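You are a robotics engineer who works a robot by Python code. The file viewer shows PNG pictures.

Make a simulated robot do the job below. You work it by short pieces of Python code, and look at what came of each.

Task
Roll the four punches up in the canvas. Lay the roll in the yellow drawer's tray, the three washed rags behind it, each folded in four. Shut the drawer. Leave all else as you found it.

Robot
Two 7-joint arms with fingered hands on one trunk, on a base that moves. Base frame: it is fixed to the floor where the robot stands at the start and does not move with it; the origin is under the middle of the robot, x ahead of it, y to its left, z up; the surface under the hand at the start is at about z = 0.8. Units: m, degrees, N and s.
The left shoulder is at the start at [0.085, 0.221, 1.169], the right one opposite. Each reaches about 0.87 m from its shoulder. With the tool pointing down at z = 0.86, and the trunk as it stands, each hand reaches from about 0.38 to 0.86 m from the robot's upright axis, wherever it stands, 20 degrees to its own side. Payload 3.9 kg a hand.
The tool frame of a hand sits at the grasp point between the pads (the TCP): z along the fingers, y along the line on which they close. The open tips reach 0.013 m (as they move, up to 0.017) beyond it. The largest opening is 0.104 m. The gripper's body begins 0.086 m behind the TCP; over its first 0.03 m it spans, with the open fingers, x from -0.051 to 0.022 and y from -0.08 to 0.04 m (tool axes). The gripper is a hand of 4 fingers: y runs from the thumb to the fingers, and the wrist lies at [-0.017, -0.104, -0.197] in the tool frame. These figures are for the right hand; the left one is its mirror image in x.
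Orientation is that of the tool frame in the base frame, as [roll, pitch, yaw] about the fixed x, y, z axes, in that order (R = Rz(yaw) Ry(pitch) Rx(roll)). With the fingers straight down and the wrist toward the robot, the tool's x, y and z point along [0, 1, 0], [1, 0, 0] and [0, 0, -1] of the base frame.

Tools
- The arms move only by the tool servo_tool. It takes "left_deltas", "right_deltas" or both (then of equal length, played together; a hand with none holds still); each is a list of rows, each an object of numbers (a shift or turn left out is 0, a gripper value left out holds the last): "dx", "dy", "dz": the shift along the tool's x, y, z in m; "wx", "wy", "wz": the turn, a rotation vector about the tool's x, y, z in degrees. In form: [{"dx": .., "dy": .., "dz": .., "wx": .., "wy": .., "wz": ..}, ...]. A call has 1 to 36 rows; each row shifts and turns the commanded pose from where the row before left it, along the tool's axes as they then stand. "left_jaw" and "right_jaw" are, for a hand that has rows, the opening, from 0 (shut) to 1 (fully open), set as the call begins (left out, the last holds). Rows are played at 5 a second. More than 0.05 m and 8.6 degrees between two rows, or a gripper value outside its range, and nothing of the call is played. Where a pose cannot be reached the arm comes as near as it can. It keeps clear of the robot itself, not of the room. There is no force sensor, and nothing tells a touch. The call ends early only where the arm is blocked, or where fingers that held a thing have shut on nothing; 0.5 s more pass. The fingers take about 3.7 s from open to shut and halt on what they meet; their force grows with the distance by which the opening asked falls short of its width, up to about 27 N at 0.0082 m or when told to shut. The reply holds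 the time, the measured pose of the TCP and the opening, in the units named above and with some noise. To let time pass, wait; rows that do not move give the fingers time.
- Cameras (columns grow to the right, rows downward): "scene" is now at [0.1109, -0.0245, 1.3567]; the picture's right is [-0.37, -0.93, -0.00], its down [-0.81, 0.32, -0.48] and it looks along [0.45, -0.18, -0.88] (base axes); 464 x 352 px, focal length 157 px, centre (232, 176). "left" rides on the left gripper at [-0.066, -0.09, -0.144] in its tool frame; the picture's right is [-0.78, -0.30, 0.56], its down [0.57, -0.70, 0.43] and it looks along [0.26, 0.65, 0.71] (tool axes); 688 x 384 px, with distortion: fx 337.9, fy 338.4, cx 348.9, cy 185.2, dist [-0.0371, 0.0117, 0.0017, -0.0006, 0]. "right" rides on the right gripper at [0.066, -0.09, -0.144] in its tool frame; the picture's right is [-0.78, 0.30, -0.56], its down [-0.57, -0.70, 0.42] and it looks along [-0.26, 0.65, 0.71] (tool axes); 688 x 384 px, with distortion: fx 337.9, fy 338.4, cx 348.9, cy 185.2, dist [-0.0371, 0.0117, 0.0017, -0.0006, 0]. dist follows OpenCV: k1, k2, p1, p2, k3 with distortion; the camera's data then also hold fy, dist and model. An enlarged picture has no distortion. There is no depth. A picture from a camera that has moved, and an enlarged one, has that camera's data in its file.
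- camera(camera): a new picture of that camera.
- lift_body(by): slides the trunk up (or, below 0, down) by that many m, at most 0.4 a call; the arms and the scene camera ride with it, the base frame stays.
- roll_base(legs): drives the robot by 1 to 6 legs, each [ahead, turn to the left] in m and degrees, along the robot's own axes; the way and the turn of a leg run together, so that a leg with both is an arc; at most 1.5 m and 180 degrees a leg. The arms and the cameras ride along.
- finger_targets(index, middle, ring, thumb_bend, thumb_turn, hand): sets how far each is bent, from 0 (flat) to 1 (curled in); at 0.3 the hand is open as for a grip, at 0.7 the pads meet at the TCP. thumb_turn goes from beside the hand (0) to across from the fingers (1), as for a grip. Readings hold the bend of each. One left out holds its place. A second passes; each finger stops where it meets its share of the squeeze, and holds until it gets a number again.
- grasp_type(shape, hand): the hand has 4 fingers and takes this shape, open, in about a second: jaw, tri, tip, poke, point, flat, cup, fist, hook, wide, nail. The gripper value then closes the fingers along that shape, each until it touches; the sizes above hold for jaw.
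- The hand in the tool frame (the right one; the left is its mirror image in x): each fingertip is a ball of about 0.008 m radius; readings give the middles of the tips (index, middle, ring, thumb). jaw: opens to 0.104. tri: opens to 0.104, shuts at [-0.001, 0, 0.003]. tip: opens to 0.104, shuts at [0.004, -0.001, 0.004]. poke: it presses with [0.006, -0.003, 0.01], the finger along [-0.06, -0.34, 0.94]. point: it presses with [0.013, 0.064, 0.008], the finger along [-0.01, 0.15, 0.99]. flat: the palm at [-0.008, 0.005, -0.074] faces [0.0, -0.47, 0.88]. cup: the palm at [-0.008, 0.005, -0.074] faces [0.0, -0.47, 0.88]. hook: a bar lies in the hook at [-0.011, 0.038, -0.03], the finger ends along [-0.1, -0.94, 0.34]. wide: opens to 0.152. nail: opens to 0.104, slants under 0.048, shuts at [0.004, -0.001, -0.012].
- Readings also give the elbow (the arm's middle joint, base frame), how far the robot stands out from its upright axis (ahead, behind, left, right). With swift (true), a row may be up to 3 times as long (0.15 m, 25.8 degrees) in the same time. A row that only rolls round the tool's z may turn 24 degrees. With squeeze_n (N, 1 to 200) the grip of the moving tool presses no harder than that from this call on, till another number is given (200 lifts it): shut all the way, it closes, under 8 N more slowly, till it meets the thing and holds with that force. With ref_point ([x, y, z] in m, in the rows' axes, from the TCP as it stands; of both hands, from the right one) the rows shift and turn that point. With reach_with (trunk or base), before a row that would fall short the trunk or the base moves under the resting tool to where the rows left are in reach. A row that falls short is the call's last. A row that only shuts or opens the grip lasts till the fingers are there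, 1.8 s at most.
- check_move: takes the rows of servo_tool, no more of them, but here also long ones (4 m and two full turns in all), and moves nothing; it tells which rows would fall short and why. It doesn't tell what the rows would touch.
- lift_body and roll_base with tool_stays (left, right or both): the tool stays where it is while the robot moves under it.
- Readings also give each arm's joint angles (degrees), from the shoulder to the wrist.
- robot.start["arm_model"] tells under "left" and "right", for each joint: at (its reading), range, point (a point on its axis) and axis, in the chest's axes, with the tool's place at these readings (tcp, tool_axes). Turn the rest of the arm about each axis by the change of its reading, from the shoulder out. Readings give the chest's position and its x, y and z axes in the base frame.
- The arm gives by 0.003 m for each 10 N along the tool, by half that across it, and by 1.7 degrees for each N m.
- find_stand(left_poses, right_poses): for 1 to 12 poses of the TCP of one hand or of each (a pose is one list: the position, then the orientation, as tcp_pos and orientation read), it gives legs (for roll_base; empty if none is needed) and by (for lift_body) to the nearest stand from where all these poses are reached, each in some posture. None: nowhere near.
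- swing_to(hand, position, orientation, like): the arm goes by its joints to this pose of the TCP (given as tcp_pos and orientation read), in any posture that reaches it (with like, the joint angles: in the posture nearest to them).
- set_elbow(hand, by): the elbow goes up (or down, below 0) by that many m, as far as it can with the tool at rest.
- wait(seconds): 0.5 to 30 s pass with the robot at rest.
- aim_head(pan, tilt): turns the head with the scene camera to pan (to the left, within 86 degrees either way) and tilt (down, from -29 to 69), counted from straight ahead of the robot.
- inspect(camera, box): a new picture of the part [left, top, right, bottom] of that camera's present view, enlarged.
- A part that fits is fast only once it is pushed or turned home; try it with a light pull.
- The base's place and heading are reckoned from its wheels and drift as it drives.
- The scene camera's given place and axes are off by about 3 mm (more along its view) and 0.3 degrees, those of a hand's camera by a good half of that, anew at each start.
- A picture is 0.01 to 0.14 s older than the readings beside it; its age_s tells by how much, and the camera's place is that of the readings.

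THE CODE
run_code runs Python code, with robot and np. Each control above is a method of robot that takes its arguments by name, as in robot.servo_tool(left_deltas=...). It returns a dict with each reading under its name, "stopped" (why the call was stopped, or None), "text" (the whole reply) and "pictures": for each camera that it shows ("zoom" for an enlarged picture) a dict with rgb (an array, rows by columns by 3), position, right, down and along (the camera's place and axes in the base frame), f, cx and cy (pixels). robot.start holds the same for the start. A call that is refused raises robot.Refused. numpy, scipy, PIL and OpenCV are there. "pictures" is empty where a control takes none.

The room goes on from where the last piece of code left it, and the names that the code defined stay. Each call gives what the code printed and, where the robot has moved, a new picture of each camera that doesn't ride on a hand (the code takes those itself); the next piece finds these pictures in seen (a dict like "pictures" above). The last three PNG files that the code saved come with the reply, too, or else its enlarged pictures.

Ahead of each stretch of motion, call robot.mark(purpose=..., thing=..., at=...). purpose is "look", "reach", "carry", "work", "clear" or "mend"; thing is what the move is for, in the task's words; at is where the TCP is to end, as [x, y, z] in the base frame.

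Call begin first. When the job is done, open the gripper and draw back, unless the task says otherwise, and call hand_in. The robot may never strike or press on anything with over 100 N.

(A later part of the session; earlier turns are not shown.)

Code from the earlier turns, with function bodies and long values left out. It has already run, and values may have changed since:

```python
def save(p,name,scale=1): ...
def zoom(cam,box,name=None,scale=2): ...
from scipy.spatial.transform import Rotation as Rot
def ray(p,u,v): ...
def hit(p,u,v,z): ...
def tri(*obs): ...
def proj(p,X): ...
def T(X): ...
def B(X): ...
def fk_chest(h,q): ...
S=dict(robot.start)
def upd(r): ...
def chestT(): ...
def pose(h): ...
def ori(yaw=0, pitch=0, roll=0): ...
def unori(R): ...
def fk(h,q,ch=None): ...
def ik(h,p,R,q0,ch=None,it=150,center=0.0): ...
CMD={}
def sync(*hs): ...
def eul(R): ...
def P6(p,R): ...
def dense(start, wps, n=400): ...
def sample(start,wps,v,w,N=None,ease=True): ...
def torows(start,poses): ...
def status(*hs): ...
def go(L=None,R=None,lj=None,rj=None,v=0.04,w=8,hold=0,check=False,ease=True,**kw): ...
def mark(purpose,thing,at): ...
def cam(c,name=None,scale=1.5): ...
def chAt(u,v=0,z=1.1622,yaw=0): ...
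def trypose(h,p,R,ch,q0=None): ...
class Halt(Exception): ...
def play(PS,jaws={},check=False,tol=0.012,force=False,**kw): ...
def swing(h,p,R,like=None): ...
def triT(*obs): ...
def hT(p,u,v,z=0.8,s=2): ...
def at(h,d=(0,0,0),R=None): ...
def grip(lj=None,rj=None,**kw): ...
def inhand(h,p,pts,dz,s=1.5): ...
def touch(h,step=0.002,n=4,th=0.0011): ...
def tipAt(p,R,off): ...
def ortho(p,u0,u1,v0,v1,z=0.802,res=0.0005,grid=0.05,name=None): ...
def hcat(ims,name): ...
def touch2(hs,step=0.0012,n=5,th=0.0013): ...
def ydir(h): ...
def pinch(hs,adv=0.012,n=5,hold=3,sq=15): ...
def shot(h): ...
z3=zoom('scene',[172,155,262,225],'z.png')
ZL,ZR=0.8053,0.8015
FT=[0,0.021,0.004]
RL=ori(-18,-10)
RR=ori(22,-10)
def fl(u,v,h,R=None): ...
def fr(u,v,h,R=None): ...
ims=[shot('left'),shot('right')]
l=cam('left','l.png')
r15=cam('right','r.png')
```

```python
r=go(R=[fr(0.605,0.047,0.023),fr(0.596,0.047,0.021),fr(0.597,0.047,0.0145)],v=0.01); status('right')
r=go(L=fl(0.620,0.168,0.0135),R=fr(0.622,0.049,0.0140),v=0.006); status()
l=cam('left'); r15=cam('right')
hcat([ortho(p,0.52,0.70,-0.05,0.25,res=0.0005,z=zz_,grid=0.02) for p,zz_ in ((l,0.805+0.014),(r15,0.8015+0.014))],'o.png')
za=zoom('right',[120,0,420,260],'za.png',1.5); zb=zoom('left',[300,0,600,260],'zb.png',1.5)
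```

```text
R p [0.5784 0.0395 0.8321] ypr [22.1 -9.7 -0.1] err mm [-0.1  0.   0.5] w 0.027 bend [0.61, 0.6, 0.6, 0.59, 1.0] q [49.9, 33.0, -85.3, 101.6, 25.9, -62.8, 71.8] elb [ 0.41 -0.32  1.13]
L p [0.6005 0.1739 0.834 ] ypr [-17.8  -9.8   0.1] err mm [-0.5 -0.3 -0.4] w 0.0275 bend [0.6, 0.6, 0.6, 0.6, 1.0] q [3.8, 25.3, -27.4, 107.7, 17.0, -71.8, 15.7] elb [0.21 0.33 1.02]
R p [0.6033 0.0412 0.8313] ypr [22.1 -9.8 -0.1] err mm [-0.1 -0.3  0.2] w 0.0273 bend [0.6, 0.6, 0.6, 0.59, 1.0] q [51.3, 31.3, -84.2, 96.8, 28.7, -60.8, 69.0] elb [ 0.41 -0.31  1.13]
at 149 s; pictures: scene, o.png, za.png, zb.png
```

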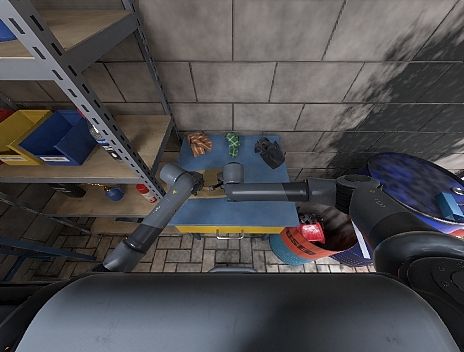

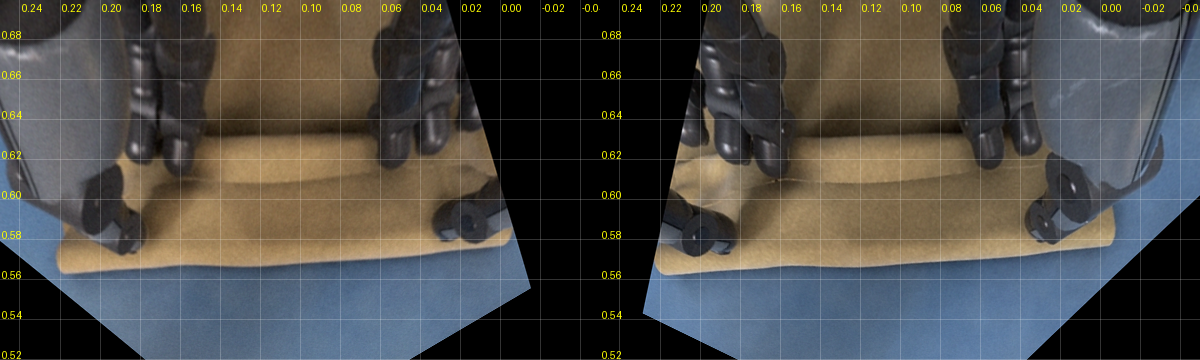

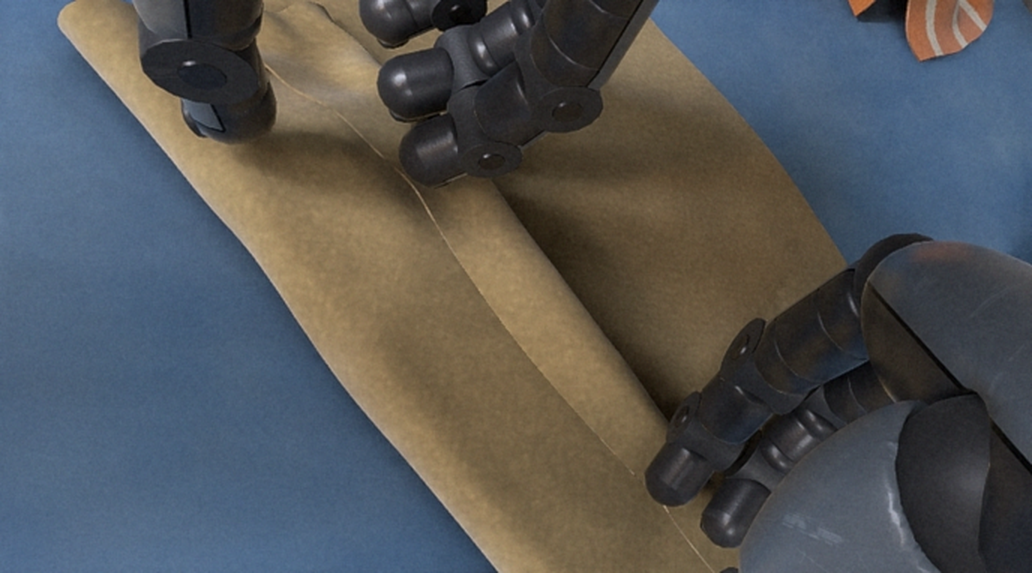

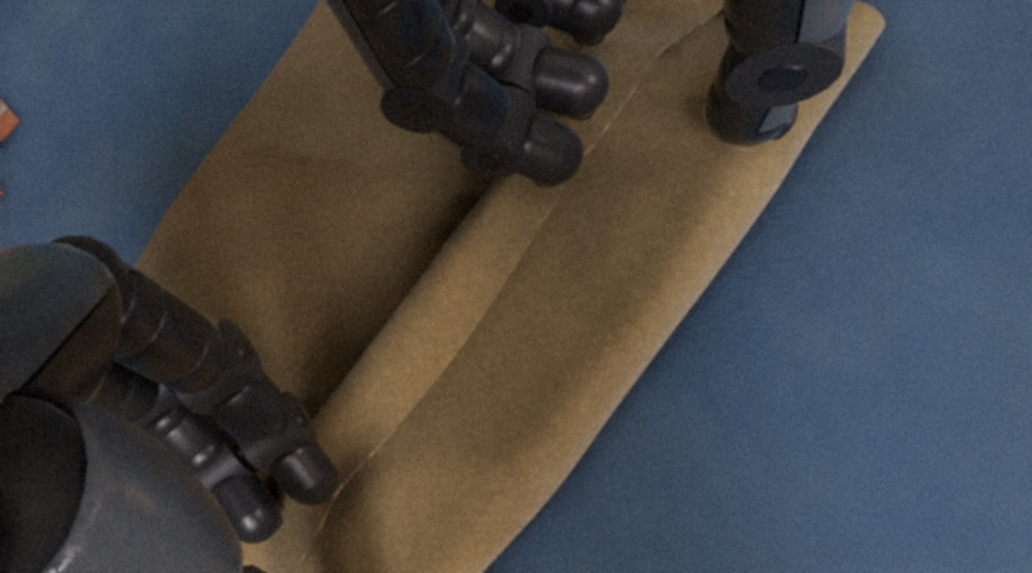

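```python
def two(Pt,yaw,s,zf):
    # hand pose with thumb tip centre at Pt, tips s apart, finger tip centre at height zf
    pit=np.degrees(np.arcsin((zf-Pt[2]+0.001)/s)); R=ori(yaw,pit)
    return tipAt(Pt,R,[0,-s/2,0.003])
def ftip(h):
    P,R=CMD[h]; return P+R@np.array(FT)
pl=ftip('left'); pr=ftip('right')
yl,yr=-8,20
PtL=pl-0.042*np.array([np.cos(np.radians(yl)),np.sin(np.radians(yl)),0]); PtL[2]=ZL+0.008+0.010
PtR=pr-0.042*np.array([np.cos(np.radians(yr)),np.sin(np.radians(yr)),0]); PtR[2]=ZR+0.008+0.0135
print(PtL,PtR)
r=go(L=two(PtL,yl,0.042,ZL+0.008+0.0125),R=two(PtR,yr,0.042,ZR+0.008+0.0135),v=0.01,w=4); status()
ss=np.linspace(0.042,0.088,9)[1:]; hs=[0.0125,0.0095,0.005,0.0025,0.0015,0.001,0.0008,0.0008]
PS={'left':[two(PtL,yl,s,ZL+0.008+h) for s,h in zip(ss,hs)],'right':[two(PtR,yr,s,ZR+0.008+h+0.0005) for s,h in zip(ss,hs)]}
r=play(PS,{'left':0.69,'right':0.69}); status()
l=cam('left'); r15=cam('right')
hcat([ortho(p,0.52,0.70,-0.05,0.25,res=0.0005,z=zz_,grid=0.02) for p,zz_ in ((l,0.805+0.008),(r15,0.8015+0.008))],'o.png')
za=zoom('right',[120,0,420,260],'za.png',1.5); zb=zoom('left',[300,0,600,260],'zb.png',1.5)
```

```text
[0.5784 0.1738 0.8233] [0.5825 0.0346 0.823 ]
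L p [0.5978 0.1705 0.8295] ypr [-8.1  4.8  0.2] err mm [-1.1 -0.4  1.5] w 0.027 bend [0.61, 0.6, 0.6, 0.6, 1.0] q [-7.7, 20.7, -27.5, 110.1, -2.7, -55.0, 26.3] elb [0.15 0.31 1.01]
R p [0.6012 0.0415 0.8278] ypr [20.1  1.4 -0.1] err mm [-1.  -0.3  1.3] w 0.0278 bend [0.6, 0.6, 0.6, 0.59, 1.0] q [44.8, 32.9, -85.1, 98.9, 8.6, -58.2, 79.1] elb [ 0.39 -0.33  1.11]
L p [0.6218 0.1679 0.822 ] ypr [-7.8 -5.4  0.2] err mm [-0.2  0.2 -0.2] w 0.0702 bend [0.43, 0.43, 0.42, 0.43, 0.99] q [3.0, 19.5, -27.0, 102.8, 6.1, -66.9, 24.3] elb [0.21 0.31 1.01]
R p [0.6238 0.0491 0.8208] ypr [20.1 -7.3 -0.2] err mm [-0.1 -0.6  0.4] w 0.0721 bend [0.42, 0.43, 0.43, 0.42, 0.99] q [51.1, 28.3, -84.4, 91.1, 25.6, -58.5, 71.1] elb [ 0.41 -0.3   1.13]
at 153 s; pictures: scene, o.png, za.png, zb.png
```

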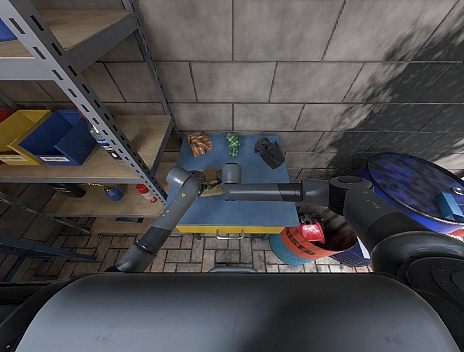

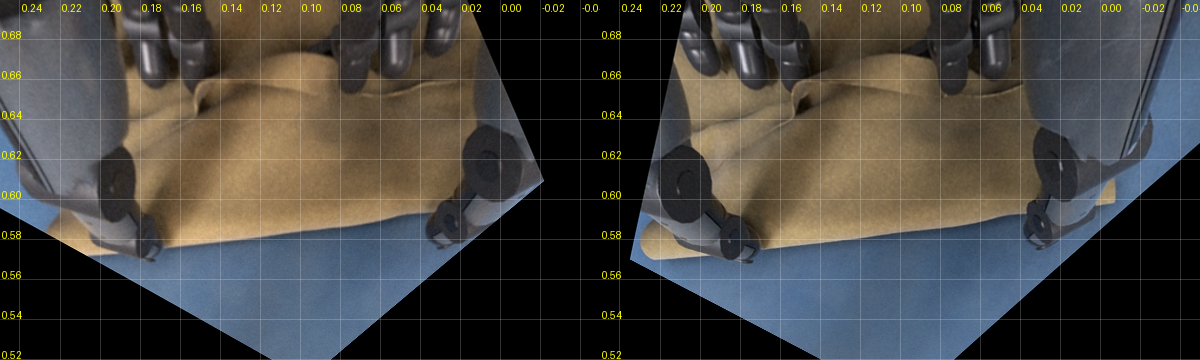

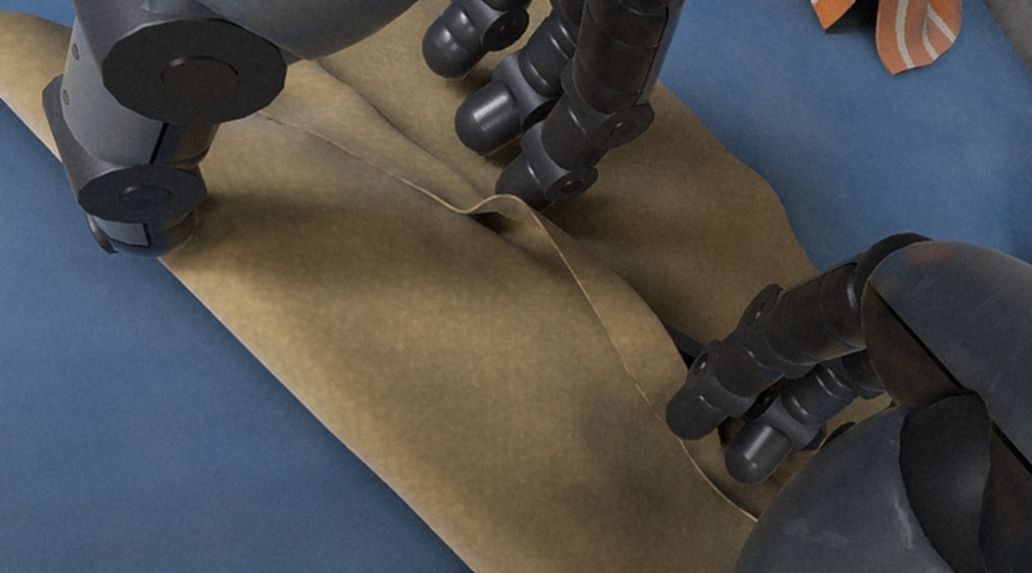

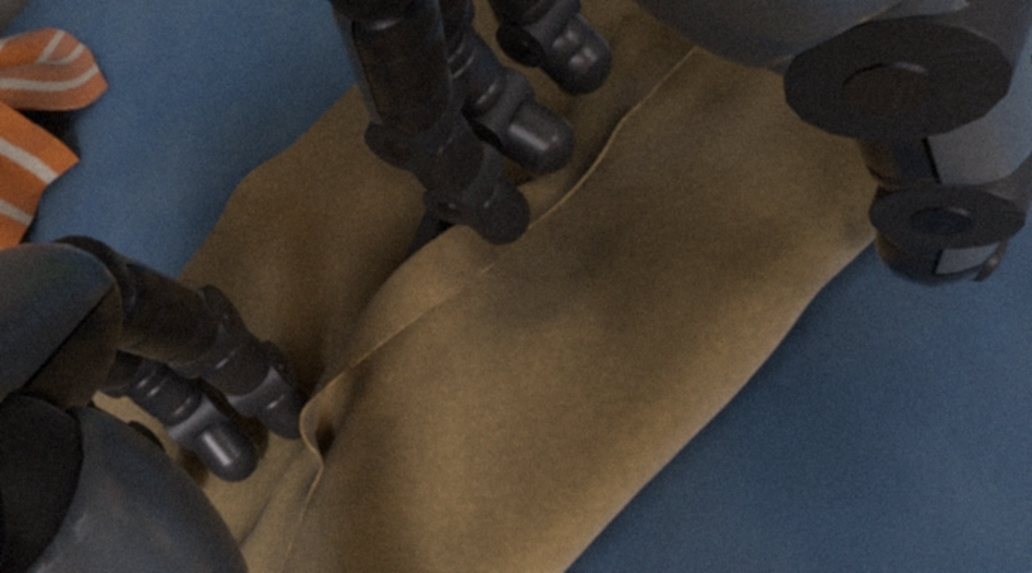

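```python
mark('clear','canvas',[0.62,0.21,0.87])
r=go(L=[at('left',(0,0,0.02)),([0.625,0.215,0.875],ori(-12,0))],R=[at('right',(0,0,0.02)),([0.635,-0.02,0.875],ori(25,0))],v=0.02); status()
l=cam('left','l.png'); r15=cam('right'); z3=zoom('scene',[172,155,262,225],'z.png')
hcat([ortho(p,0.54,0.78,-0.05,0.25,res=0.0006,z=zz_,grid=0.02) for p,zz_ in ((l,0.805+0.008),(r15,0.8015+0.008),(z3,0.81))],'o.png')
```

```text
L p [0.6245 0.2146 0.8749] ypr [-12.   -0.1   0.2] err mm [-0.5 -0.4 -0.1] w 0.0705 bend [0.43, 0.43, 0.42, 0.43, 0.99] q [-0.3, 26.2, -20.1, 113.0, 14.7, -66.3, 16.5] elb [0.19 0.34 1.02]
R p [ 0.6356 -0.02    0.8747] ypr [25.2 -0.  -0.1] err mm [ 0.6 -0.  -0.3] w 0.0726 bend [0.42, 0.42, 0.43, 0.42, 0.99] q [49.3, 46.2, -81.5, 106.9, 21.3, -52.0, 67.5] elb [ 0.39 -0.38  1.16]
at 155 s; pictures: scene, l.png, z.png, o.png
```

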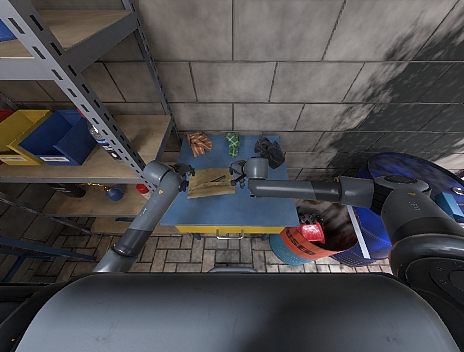

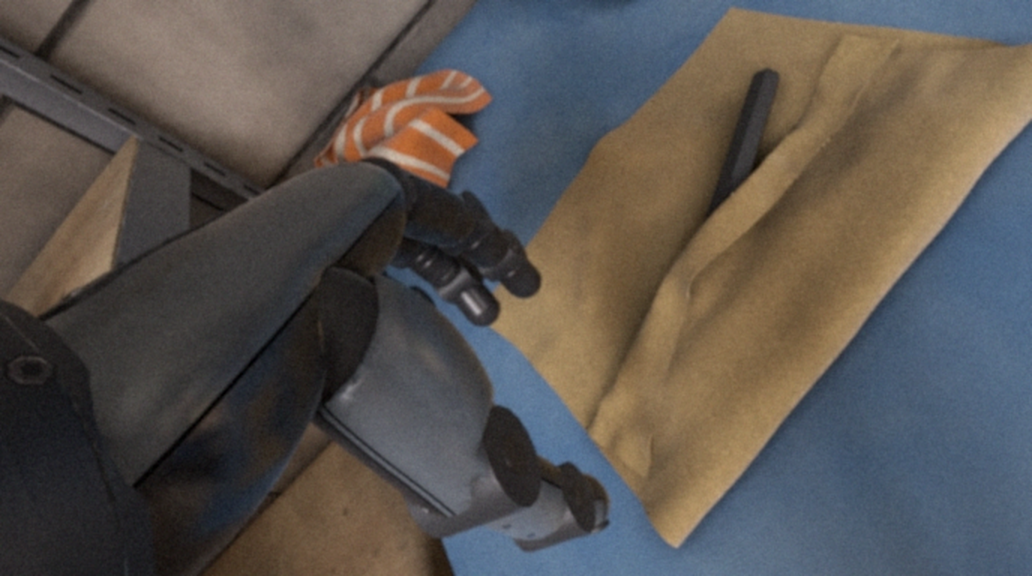

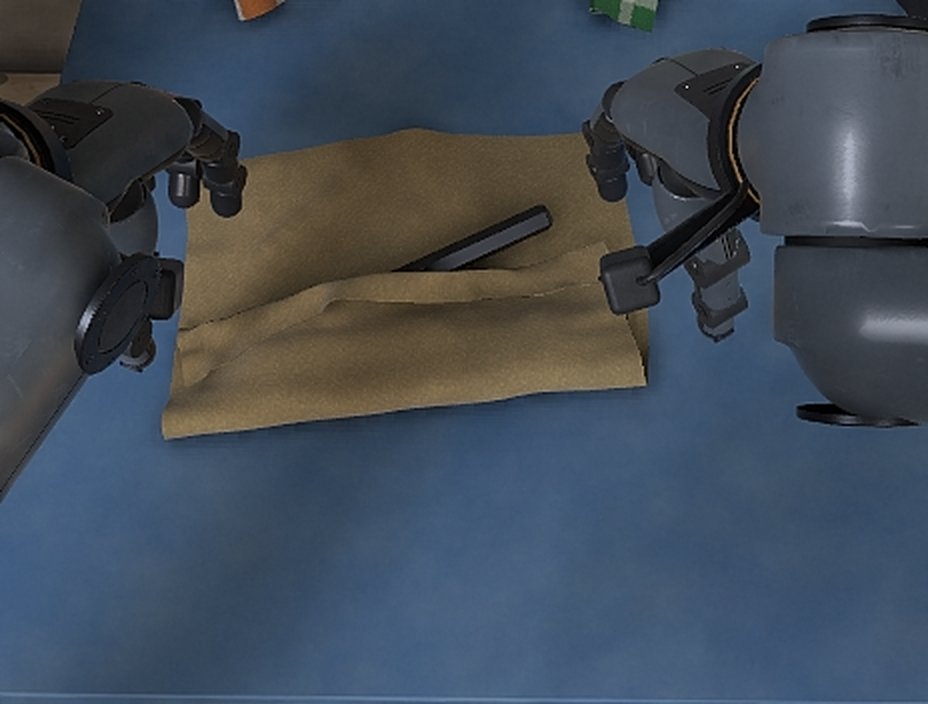

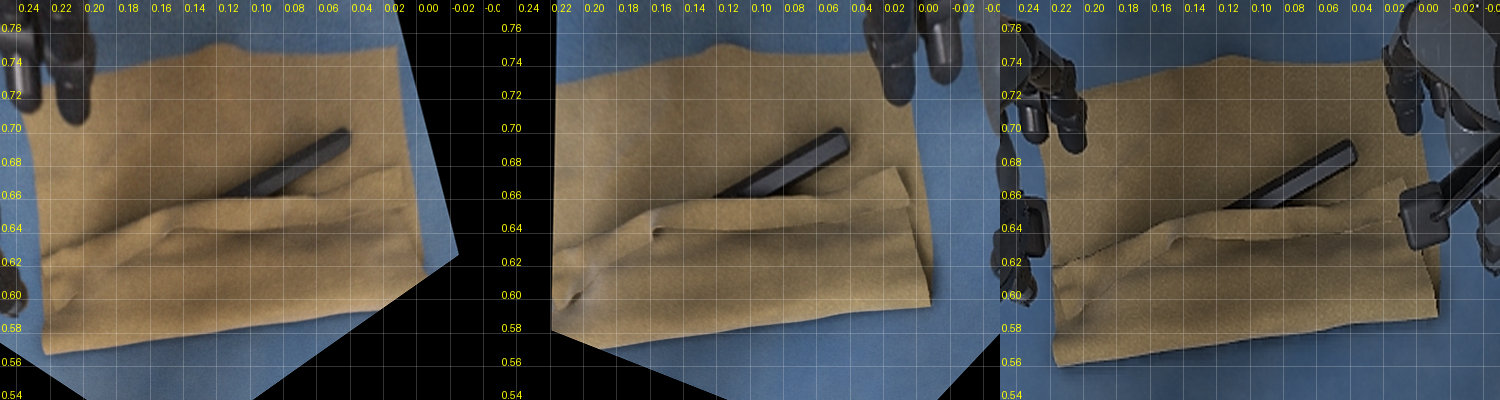

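```python
def twoF(Pf,yaw,s,zt):
    pit=np.degrees(np.arcsin((Pf[2]-zt+0.001)/s)); R=ori(yaw,pit)
    return tipAt(Pf,R,[0,s/2,0.004])
zf=ZR+0.008+0.002; s=0.066
mark('mend','punch',[0.63,0.06,0.82])
a0=twoF([0.702,0.079,zf],27,s,ZR+0.008+0.011)
r=go(R=[(a0[0]+[0,-0.01,0.035],a0[1]),(a0[0]+[0,0,0.015],a0[1]),a0],rj=0.48,v=0.015,w=5); status('right')
r=go(R=[twoF([0.683,0.076,zf],23,s,ZR+0.008+0.0135),twoF([0.664,0.072,zf],18,s,ZR+0.008+0.0145)],v=0.007,w=3); status('right')
l=cam('left','l.png'); r15=cam('right','r.png')
```

```text
R p [0.674  0.0643 0.8196] ypr [27.4 -6.8  0. ] err mm [ 0.7 -0.1  0.1] w 0.0497 bend [0.51, 0.51, 0.5, 0.5, 1.0] q [56.3, 23.3, -84.8, 78.5, 34.8, -49.0, 58.8] elb [ 0.43 -0.27  1.14]
R p [0.634  0.0618 0.8215] ypr [ 18.2 -10.3   0. ] err mm [ 0.2 -0.4  0.3] w 0.0497 bend [0.51, 0.51, 0.5, 0.5, 1.0] q [54.1, 24.5, -84.3, 86.1, 31.7, -59.6, 70.2] elb [ 0.42 -0.28  1.13]
at 159 s; pictures: scene, l.png, r.png
```

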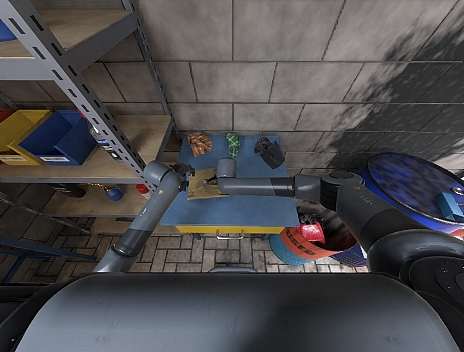

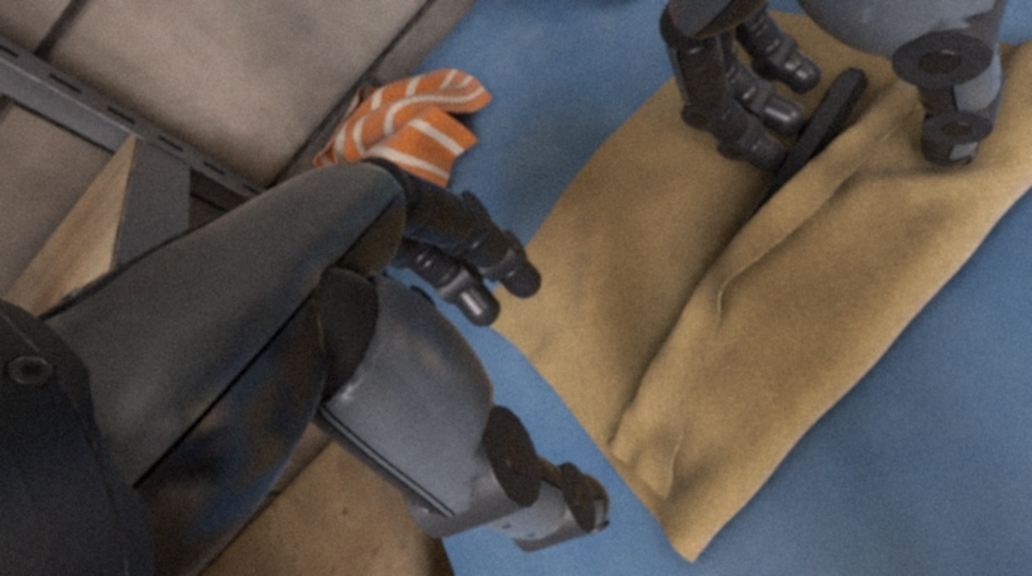

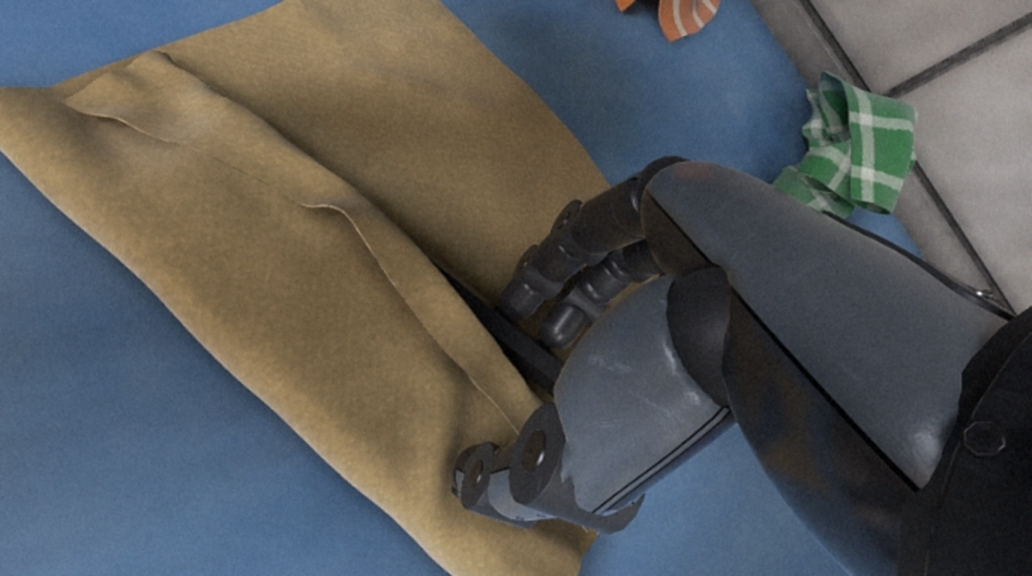

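```python
r=go(R=[twoF([0.648,0.074,zf],12,s,ZR+0.008+0.020),twoF([0.630,0.074,zf],6,s,ZR+0.008+0.025)],v=0.007,w=3); status('right')
l=cam('left','l.png'); r15=cam('right','r.png')
hcat([ortho(p,0.52,0.76,-0.05,0.25,res=0.0005,z=zz_,grid=0.02) for p,zz_ in ((l,0.805+0.012),(r15,0.8015+0.012))],'o.png')
```

```text
R p [0.6006 0.0707 0.826 ] ypr [  6.3 -19.4  -0.2] err mm [ 0.2 -0.2 -0.3] w 0.05 bend [0.51, 0.51, 0.5, 0.53, 1.0] q [53.5, 20.7, -80.8, 86.3, 38.9, -71.8, 77.3] elb [ 0.42 -0.26  1.13]
at 161 s; pictures: scene, l.png, r.png, o.png
```

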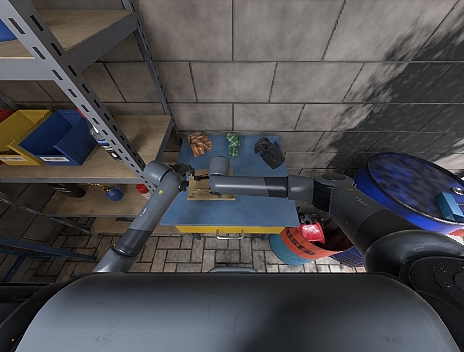

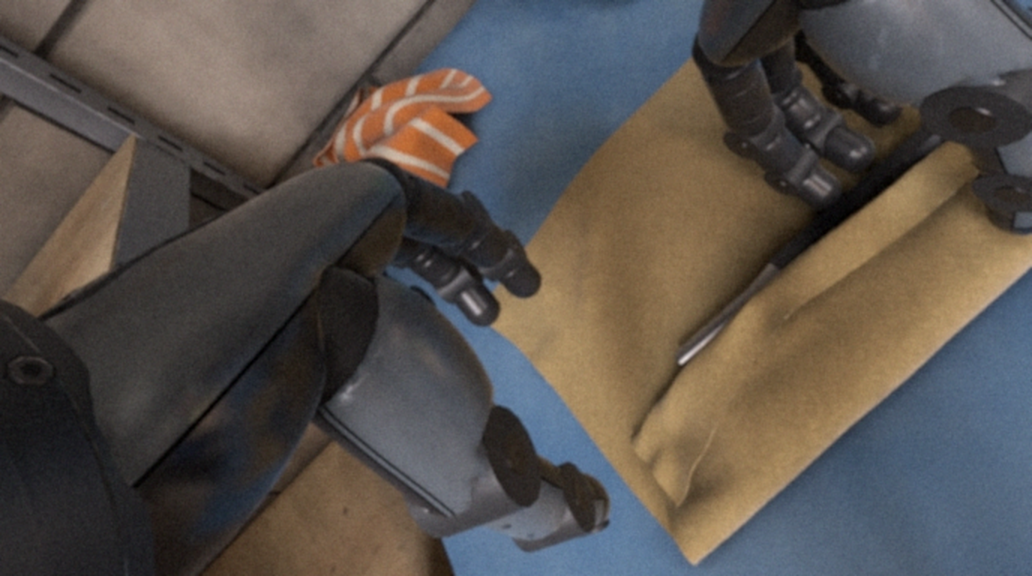

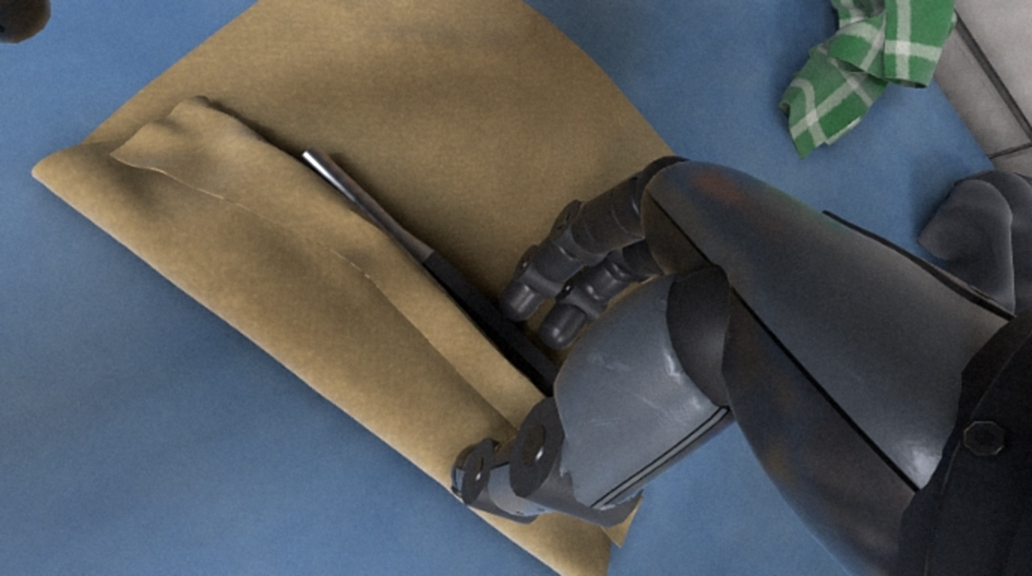

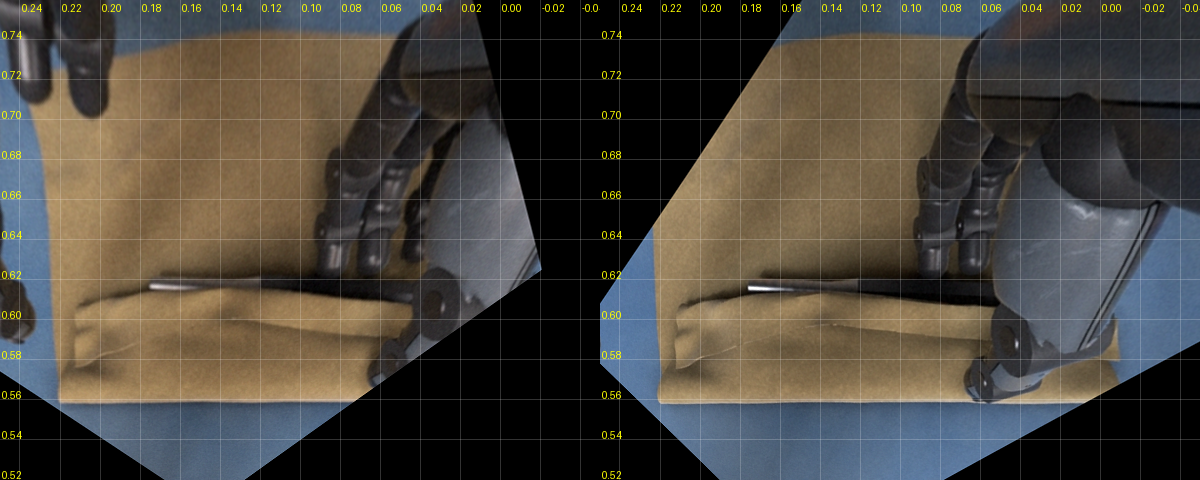

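```python
def RB(h,pitch=0):
    sg=1 if h=='right' else -1
    return Rot.from_euler('y',-pitch,degrees=True).as_matrix()@ori(12*sg,0,5*sg)
ZZ={'left':ZL,'right':ZR}; VV={'left':0.144,'right':0.057}
def fpose(h,u,hh,pitch,s=0.08,v=None):
    # middle between index and middle tips at (u,v), its underside hh over the bench
    return tipAt([u,VV[h] if v is None else v,ZZ[h]+0.008+hh],RB(h,pitch),[0,s/2,0.004])
mark('work','canvas',[0.61,0.05,0.816])
r=go(L=[fpose('left',0.625,0.035,4,v=0.17),fpose('left',0.604,0.022,6)],R=[at('right',(0.004,-0.003,0.02)),fpose('right',0.615,0.032,0),fpose('right',0.601,0.022,6)],lj=0.615,rj=0.615,v=0.015,w=6); status()
r=go(L=fpose('left',0.604,0.0135,6),R=fpose('right',0.601,0.0145,6),v=0.006); status()
def arc(h,u0):
    return [fpose(h,u0+0.012,0.0140,6),fpose(h,u0+0.024,0.0140,6),fpose(h,u0+0.036,0.0125,5),fpose(h,u0+0.046,0.0085,3),fpose(h,u0+0.053,0.003,0.5)]
r=go(L=arc('left',0.604),R=arc('right',0.602),v=0.006); status()
l=cam('left','l.png'); r15=cam('right','r.png')
hcat([ortho(p,0.52,0.76,-0.05,0.25,res=0.0005,z=zz_,grid=0.02) for p,zz_ in ((l,0.805+0.012),(r15,0.8015+0.012))],'o.png')
```

```text
L p [0.5648 0.1527 0.8347] ypr [-12.    5.7  -3.7] err mm [ 0.   0.1 -0.5] w 0.0637 bend [0.46, 0.45, 0.45, 0.45, 1.0] q [-14.1, 19.9, -26.9, 116.6, 1.4, -53.1, 20.1] elb [0.12 0.31 1.01]
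R p [0.5614 0.0481 0.8315] ypr [12.3  5.8  3.6] err mm [-0.3 -0.2  0.1] w 0.0616 bend [0.45, 0.46, 0.45, 0.48, 0.99] q [41.2, 33.9, -88.6, 104.9, -3.4, -64.6, 94.3] elb [ 0.37 -0.34  1.1 ]
L p [0.5655 0.1526 0.8274] ypr [-12.    5.8  -3.7] err mm [ 0.7 -0.   0.7] w 0.0637 bend [0.46, 0.45, 0.45, 0.45, 1.0] q [-14.1, 19.7, -27.0, 115.3, 1.3, -51.8, 20.0] elb [0.12 0.31 1.01]
R p [0.5615 0.0474 0.8235] ypr [12.3  5.6  3.6] err mm [-0.3 -0.9 -0.4] w 0.0616 bend [0.45, 0.46, 0.45, 0.48, 0.99] q [40.6, 33.5, -88.9, 103.6, -4.0, -63.7, 94.5] elb [ 0.37 -0.33  1.1 ]
L p [0.6175 0.1526 0.8201] ypr [-11.9   0.7  -4.6] err mm [-0.4 -0.   0.2] w 0.0632 bend [0.46, 0.45, 0.45, 0.46, 1.0] q [-1.2, 18.8, -25.4, 104.7, 9.3, -57.9, 19.3] elb [0.19 0.3  1.  ]
R p [0.6162 0.0503 0.8256] ypr [12.3  2.1  4.7] err mm [0.3 2.  9.5] w 0.0621 bend [0.44, 0.45, 0.45, 0.47, 0.99] q [46.8, 31.3, -86.4, 95.2, 8.5, -57.1, 89.6] elb [ 0.4  -0.32  1.11]
at 168 s; pictures: scene, l.png, r.png, o.png
```

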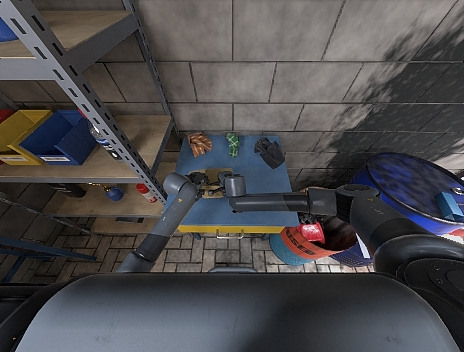

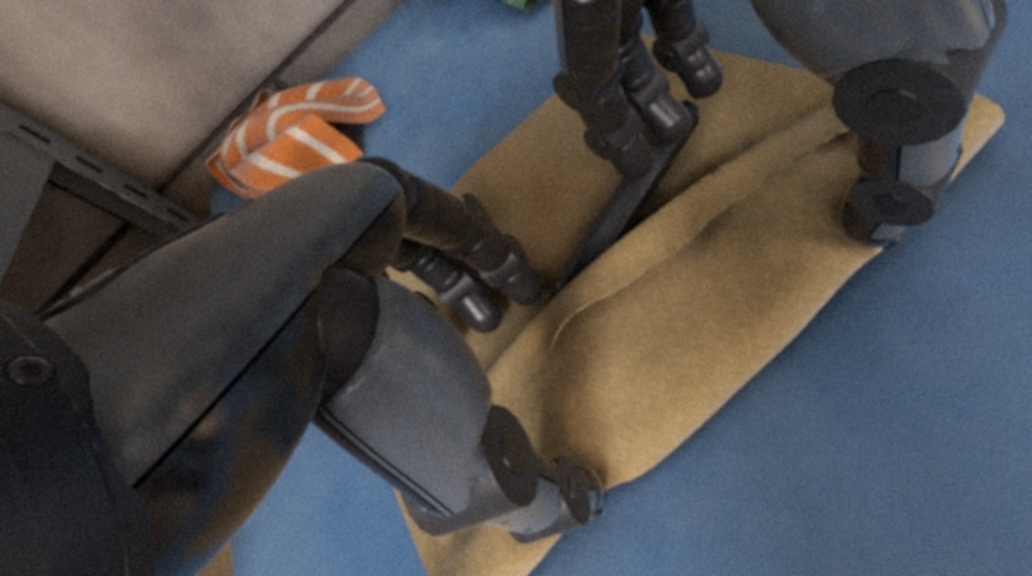

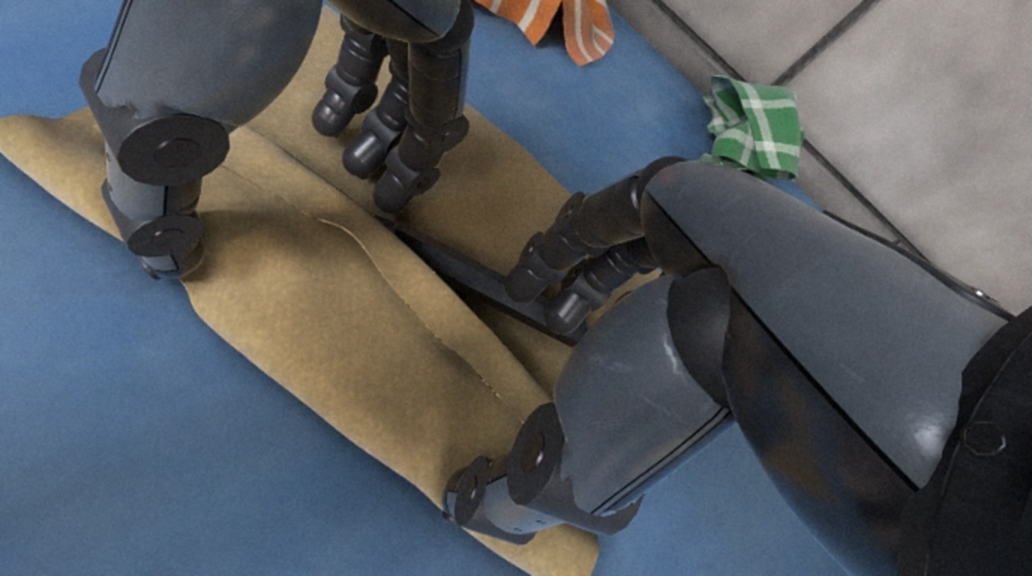

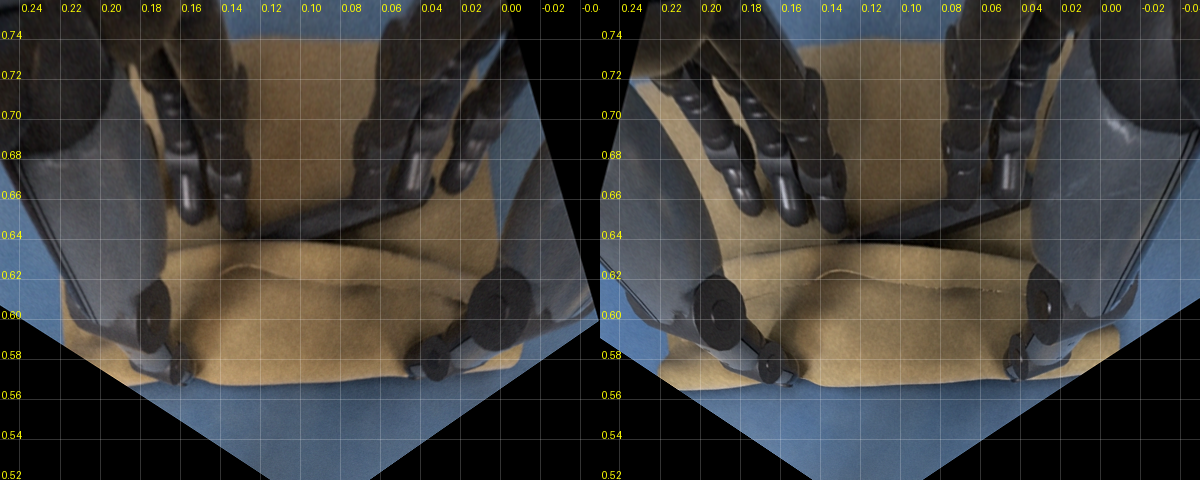

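```python
mark('mend','punch',[0.60,0.05,0.822])
r=go(R=[fpose('right',0.657,0.019,0),fpose('right',0.672,0.018,-4),fpose('right',0.681,0.010,-5),fpose('right',0.681,0.002,-9.3)],v=0.01,w=4); status('right')
r=go(R=[fpose('right',0.662,0.002,-9.6),fpose('right',0.650,0.002,-13),fpose('right',0.636,0.002,-16)],L=[fpose('left',0.652,0.0025,-4),fpose('left',0.637,0.002,-16)],v=0.006,w=3); status()
l=cam('left','l.png'); r15=cam('right','r.png')
hcat([ortho(p,0.52,0.76,-0.05,0.25,res=0.0005,z=zz_,grid=0.02) for p,zz_ in ((l,0.805+0.012),(r15,0.8015+0.012))],'o.png')
```

```text
R p [0.6462 0.0508 0.8322] ypr [12.4 -7.6  6.8] err mm [ 3.1  2.5 10.5] w 0.0602 bend [0.46, 0.5, 0.45, 0.47, 0.99] q [52.5, 29.1, -82.9, 88.9, 29.5, -55.1, 78.3] elb [ 0.42 -0.3   1.13]
L p [0.603  0.1525 0.8298] ypr [-12.2 -15.3  -8.2] err mm [ 2.4 -0.2 -0.1] w 0.0616 bend [0.46, 0.46, 0.45, 0.47, 0.99] q [6.5, 18.9, -23.4, 102.9, 20.7, -77.8, 19.6] elb [0.23 0.3  1.01]
R p [0.6    0.0485 0.8267] ypr [ 12.5 -15.7   8.6] err mm [0.4 0.1 0.6] w 0.0624 bend [0.45, 0.46, 0.45, 0.47, 0.99] q [52.1, 31.3, -83.1, 95.1, 37.2, -59.0, 77.9] elb [ 0.42 -0.31  1.14]
at 173 s; pictures: scene, l.png, r.png, o.png
```

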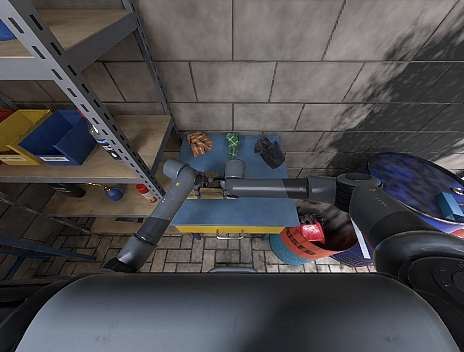

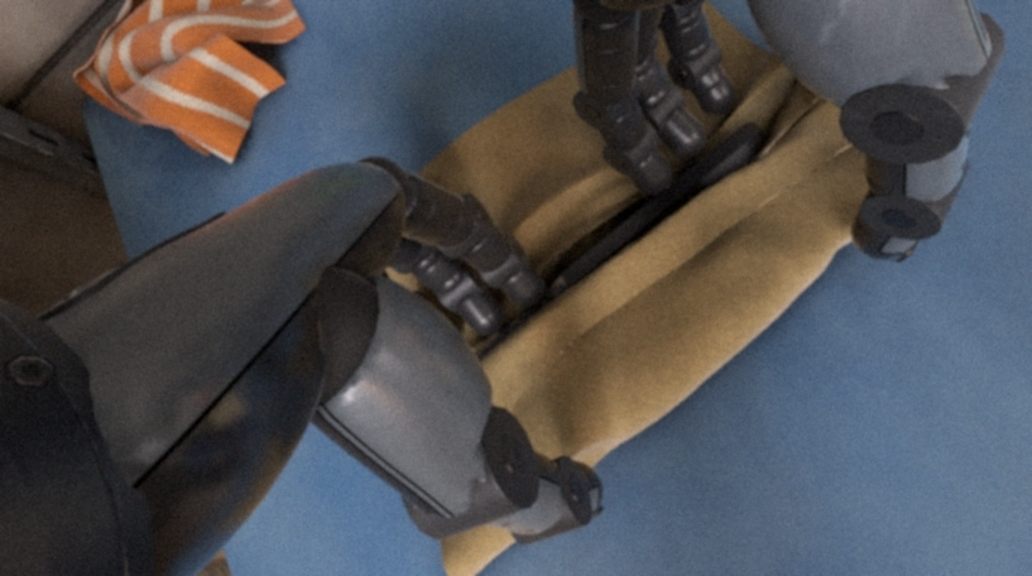

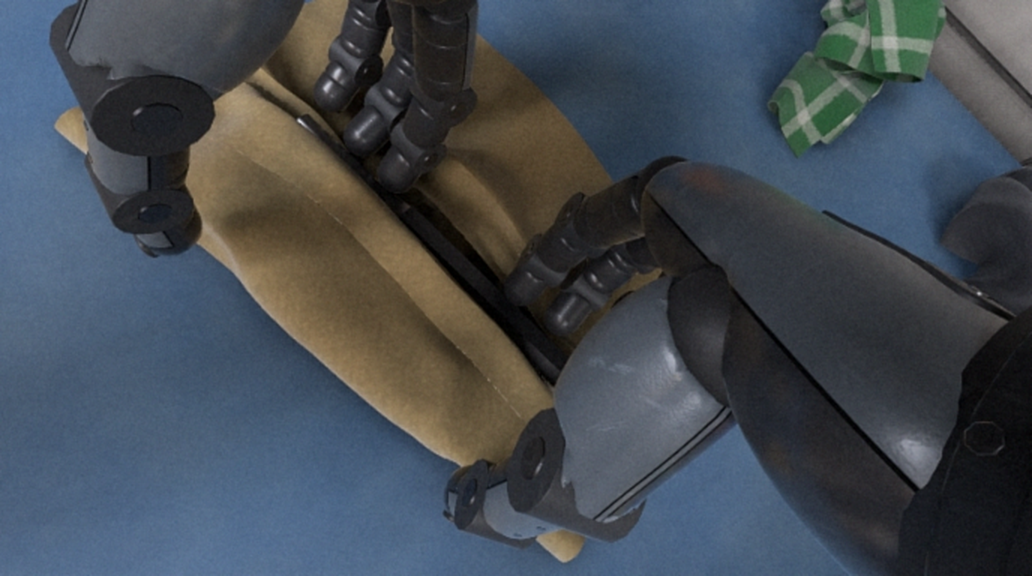

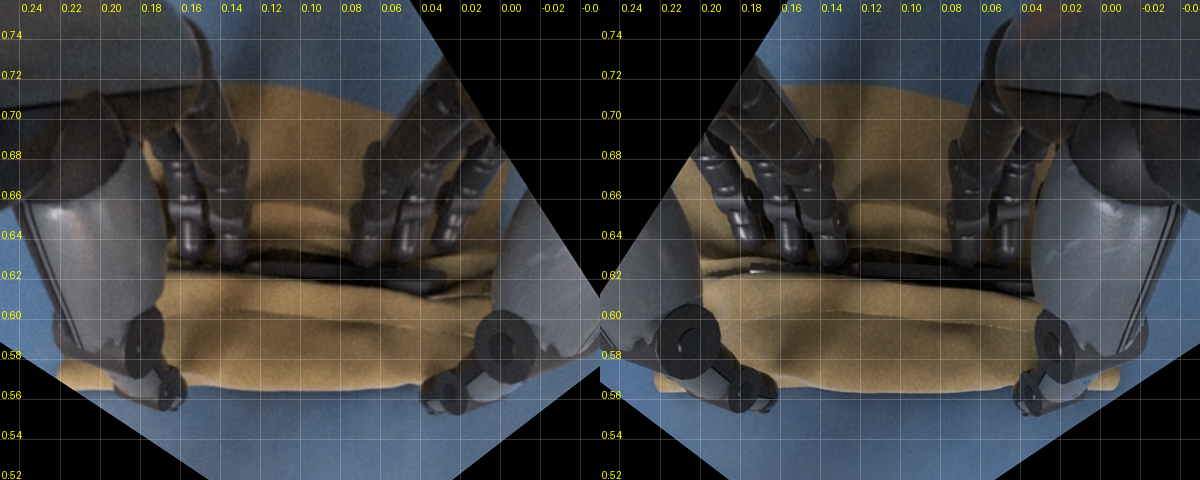

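```python
mark('work','canvas',[0.62,0.05,0.82])
ss=np.linspace(0.078,0.036,9)[1:]; ps=np.linspace(-16,-32,9)[1:]
PS={h:[fpose(h,0.638,0.003,p,s) for s,p in zip(ss,ps)] for h in('left','right')}
r=play(PS,{'left':0.195,'right':0.195},squeeze_n=10); status(); print(S['left_fingertips'],S['right_fingertips'])
l=cam('left','l.png'); r15=cam('right','r.png')
hcat([ortho(p,0.52,0.76,-0.05,0.25,res=0.0005,z=zz_,grid=0.02) for p,zz_ in ((l,0.805+0.015),(r15,0.8015+0.015))],'o.png')
```

```text
L p [0.6263 0.1477 0.8277] ypr [-13.8 -31.2 -12.2] err mm [ 1.  -0.4 -1.3] w 0.0213 bend [0.62, 0.63, 0.62, 0.62, 1.0] q [21.7, 16.1, -21.6, 84.6, 31.4, -89.8, 19.2] elb [0.31 0.28 1.03]
R p [0.6257 0.0525 0.8248] ypr [ 14.1 -31.2  12.4] err mm [ 0.4 -0.4 -0.4] w 0.0203 bend [0.63, 0.63, 0.62, 0.62, 1.0] q [58.6, 23.2, -78.8, 76.3, 65.8, -61.7, 59.1] elb [ 0.44 -0.26  1.15]
[[-0.0089, 0.0175, 0.0037], [0.0111, 0.018, 0.0041], [0.0307, 0.0176, -0.0001], [-0.0002, -0.0188, 0.0022]] [[0.0077, 0.018, 0.0041], [-0.0124, 0.0163, 0.0043], [-0.0311, 0.0189, 0.0009], [0.0003, -0.0192, 0.0037]]
at 176 s; pictures: scene, l.png, r.png, o.png
```

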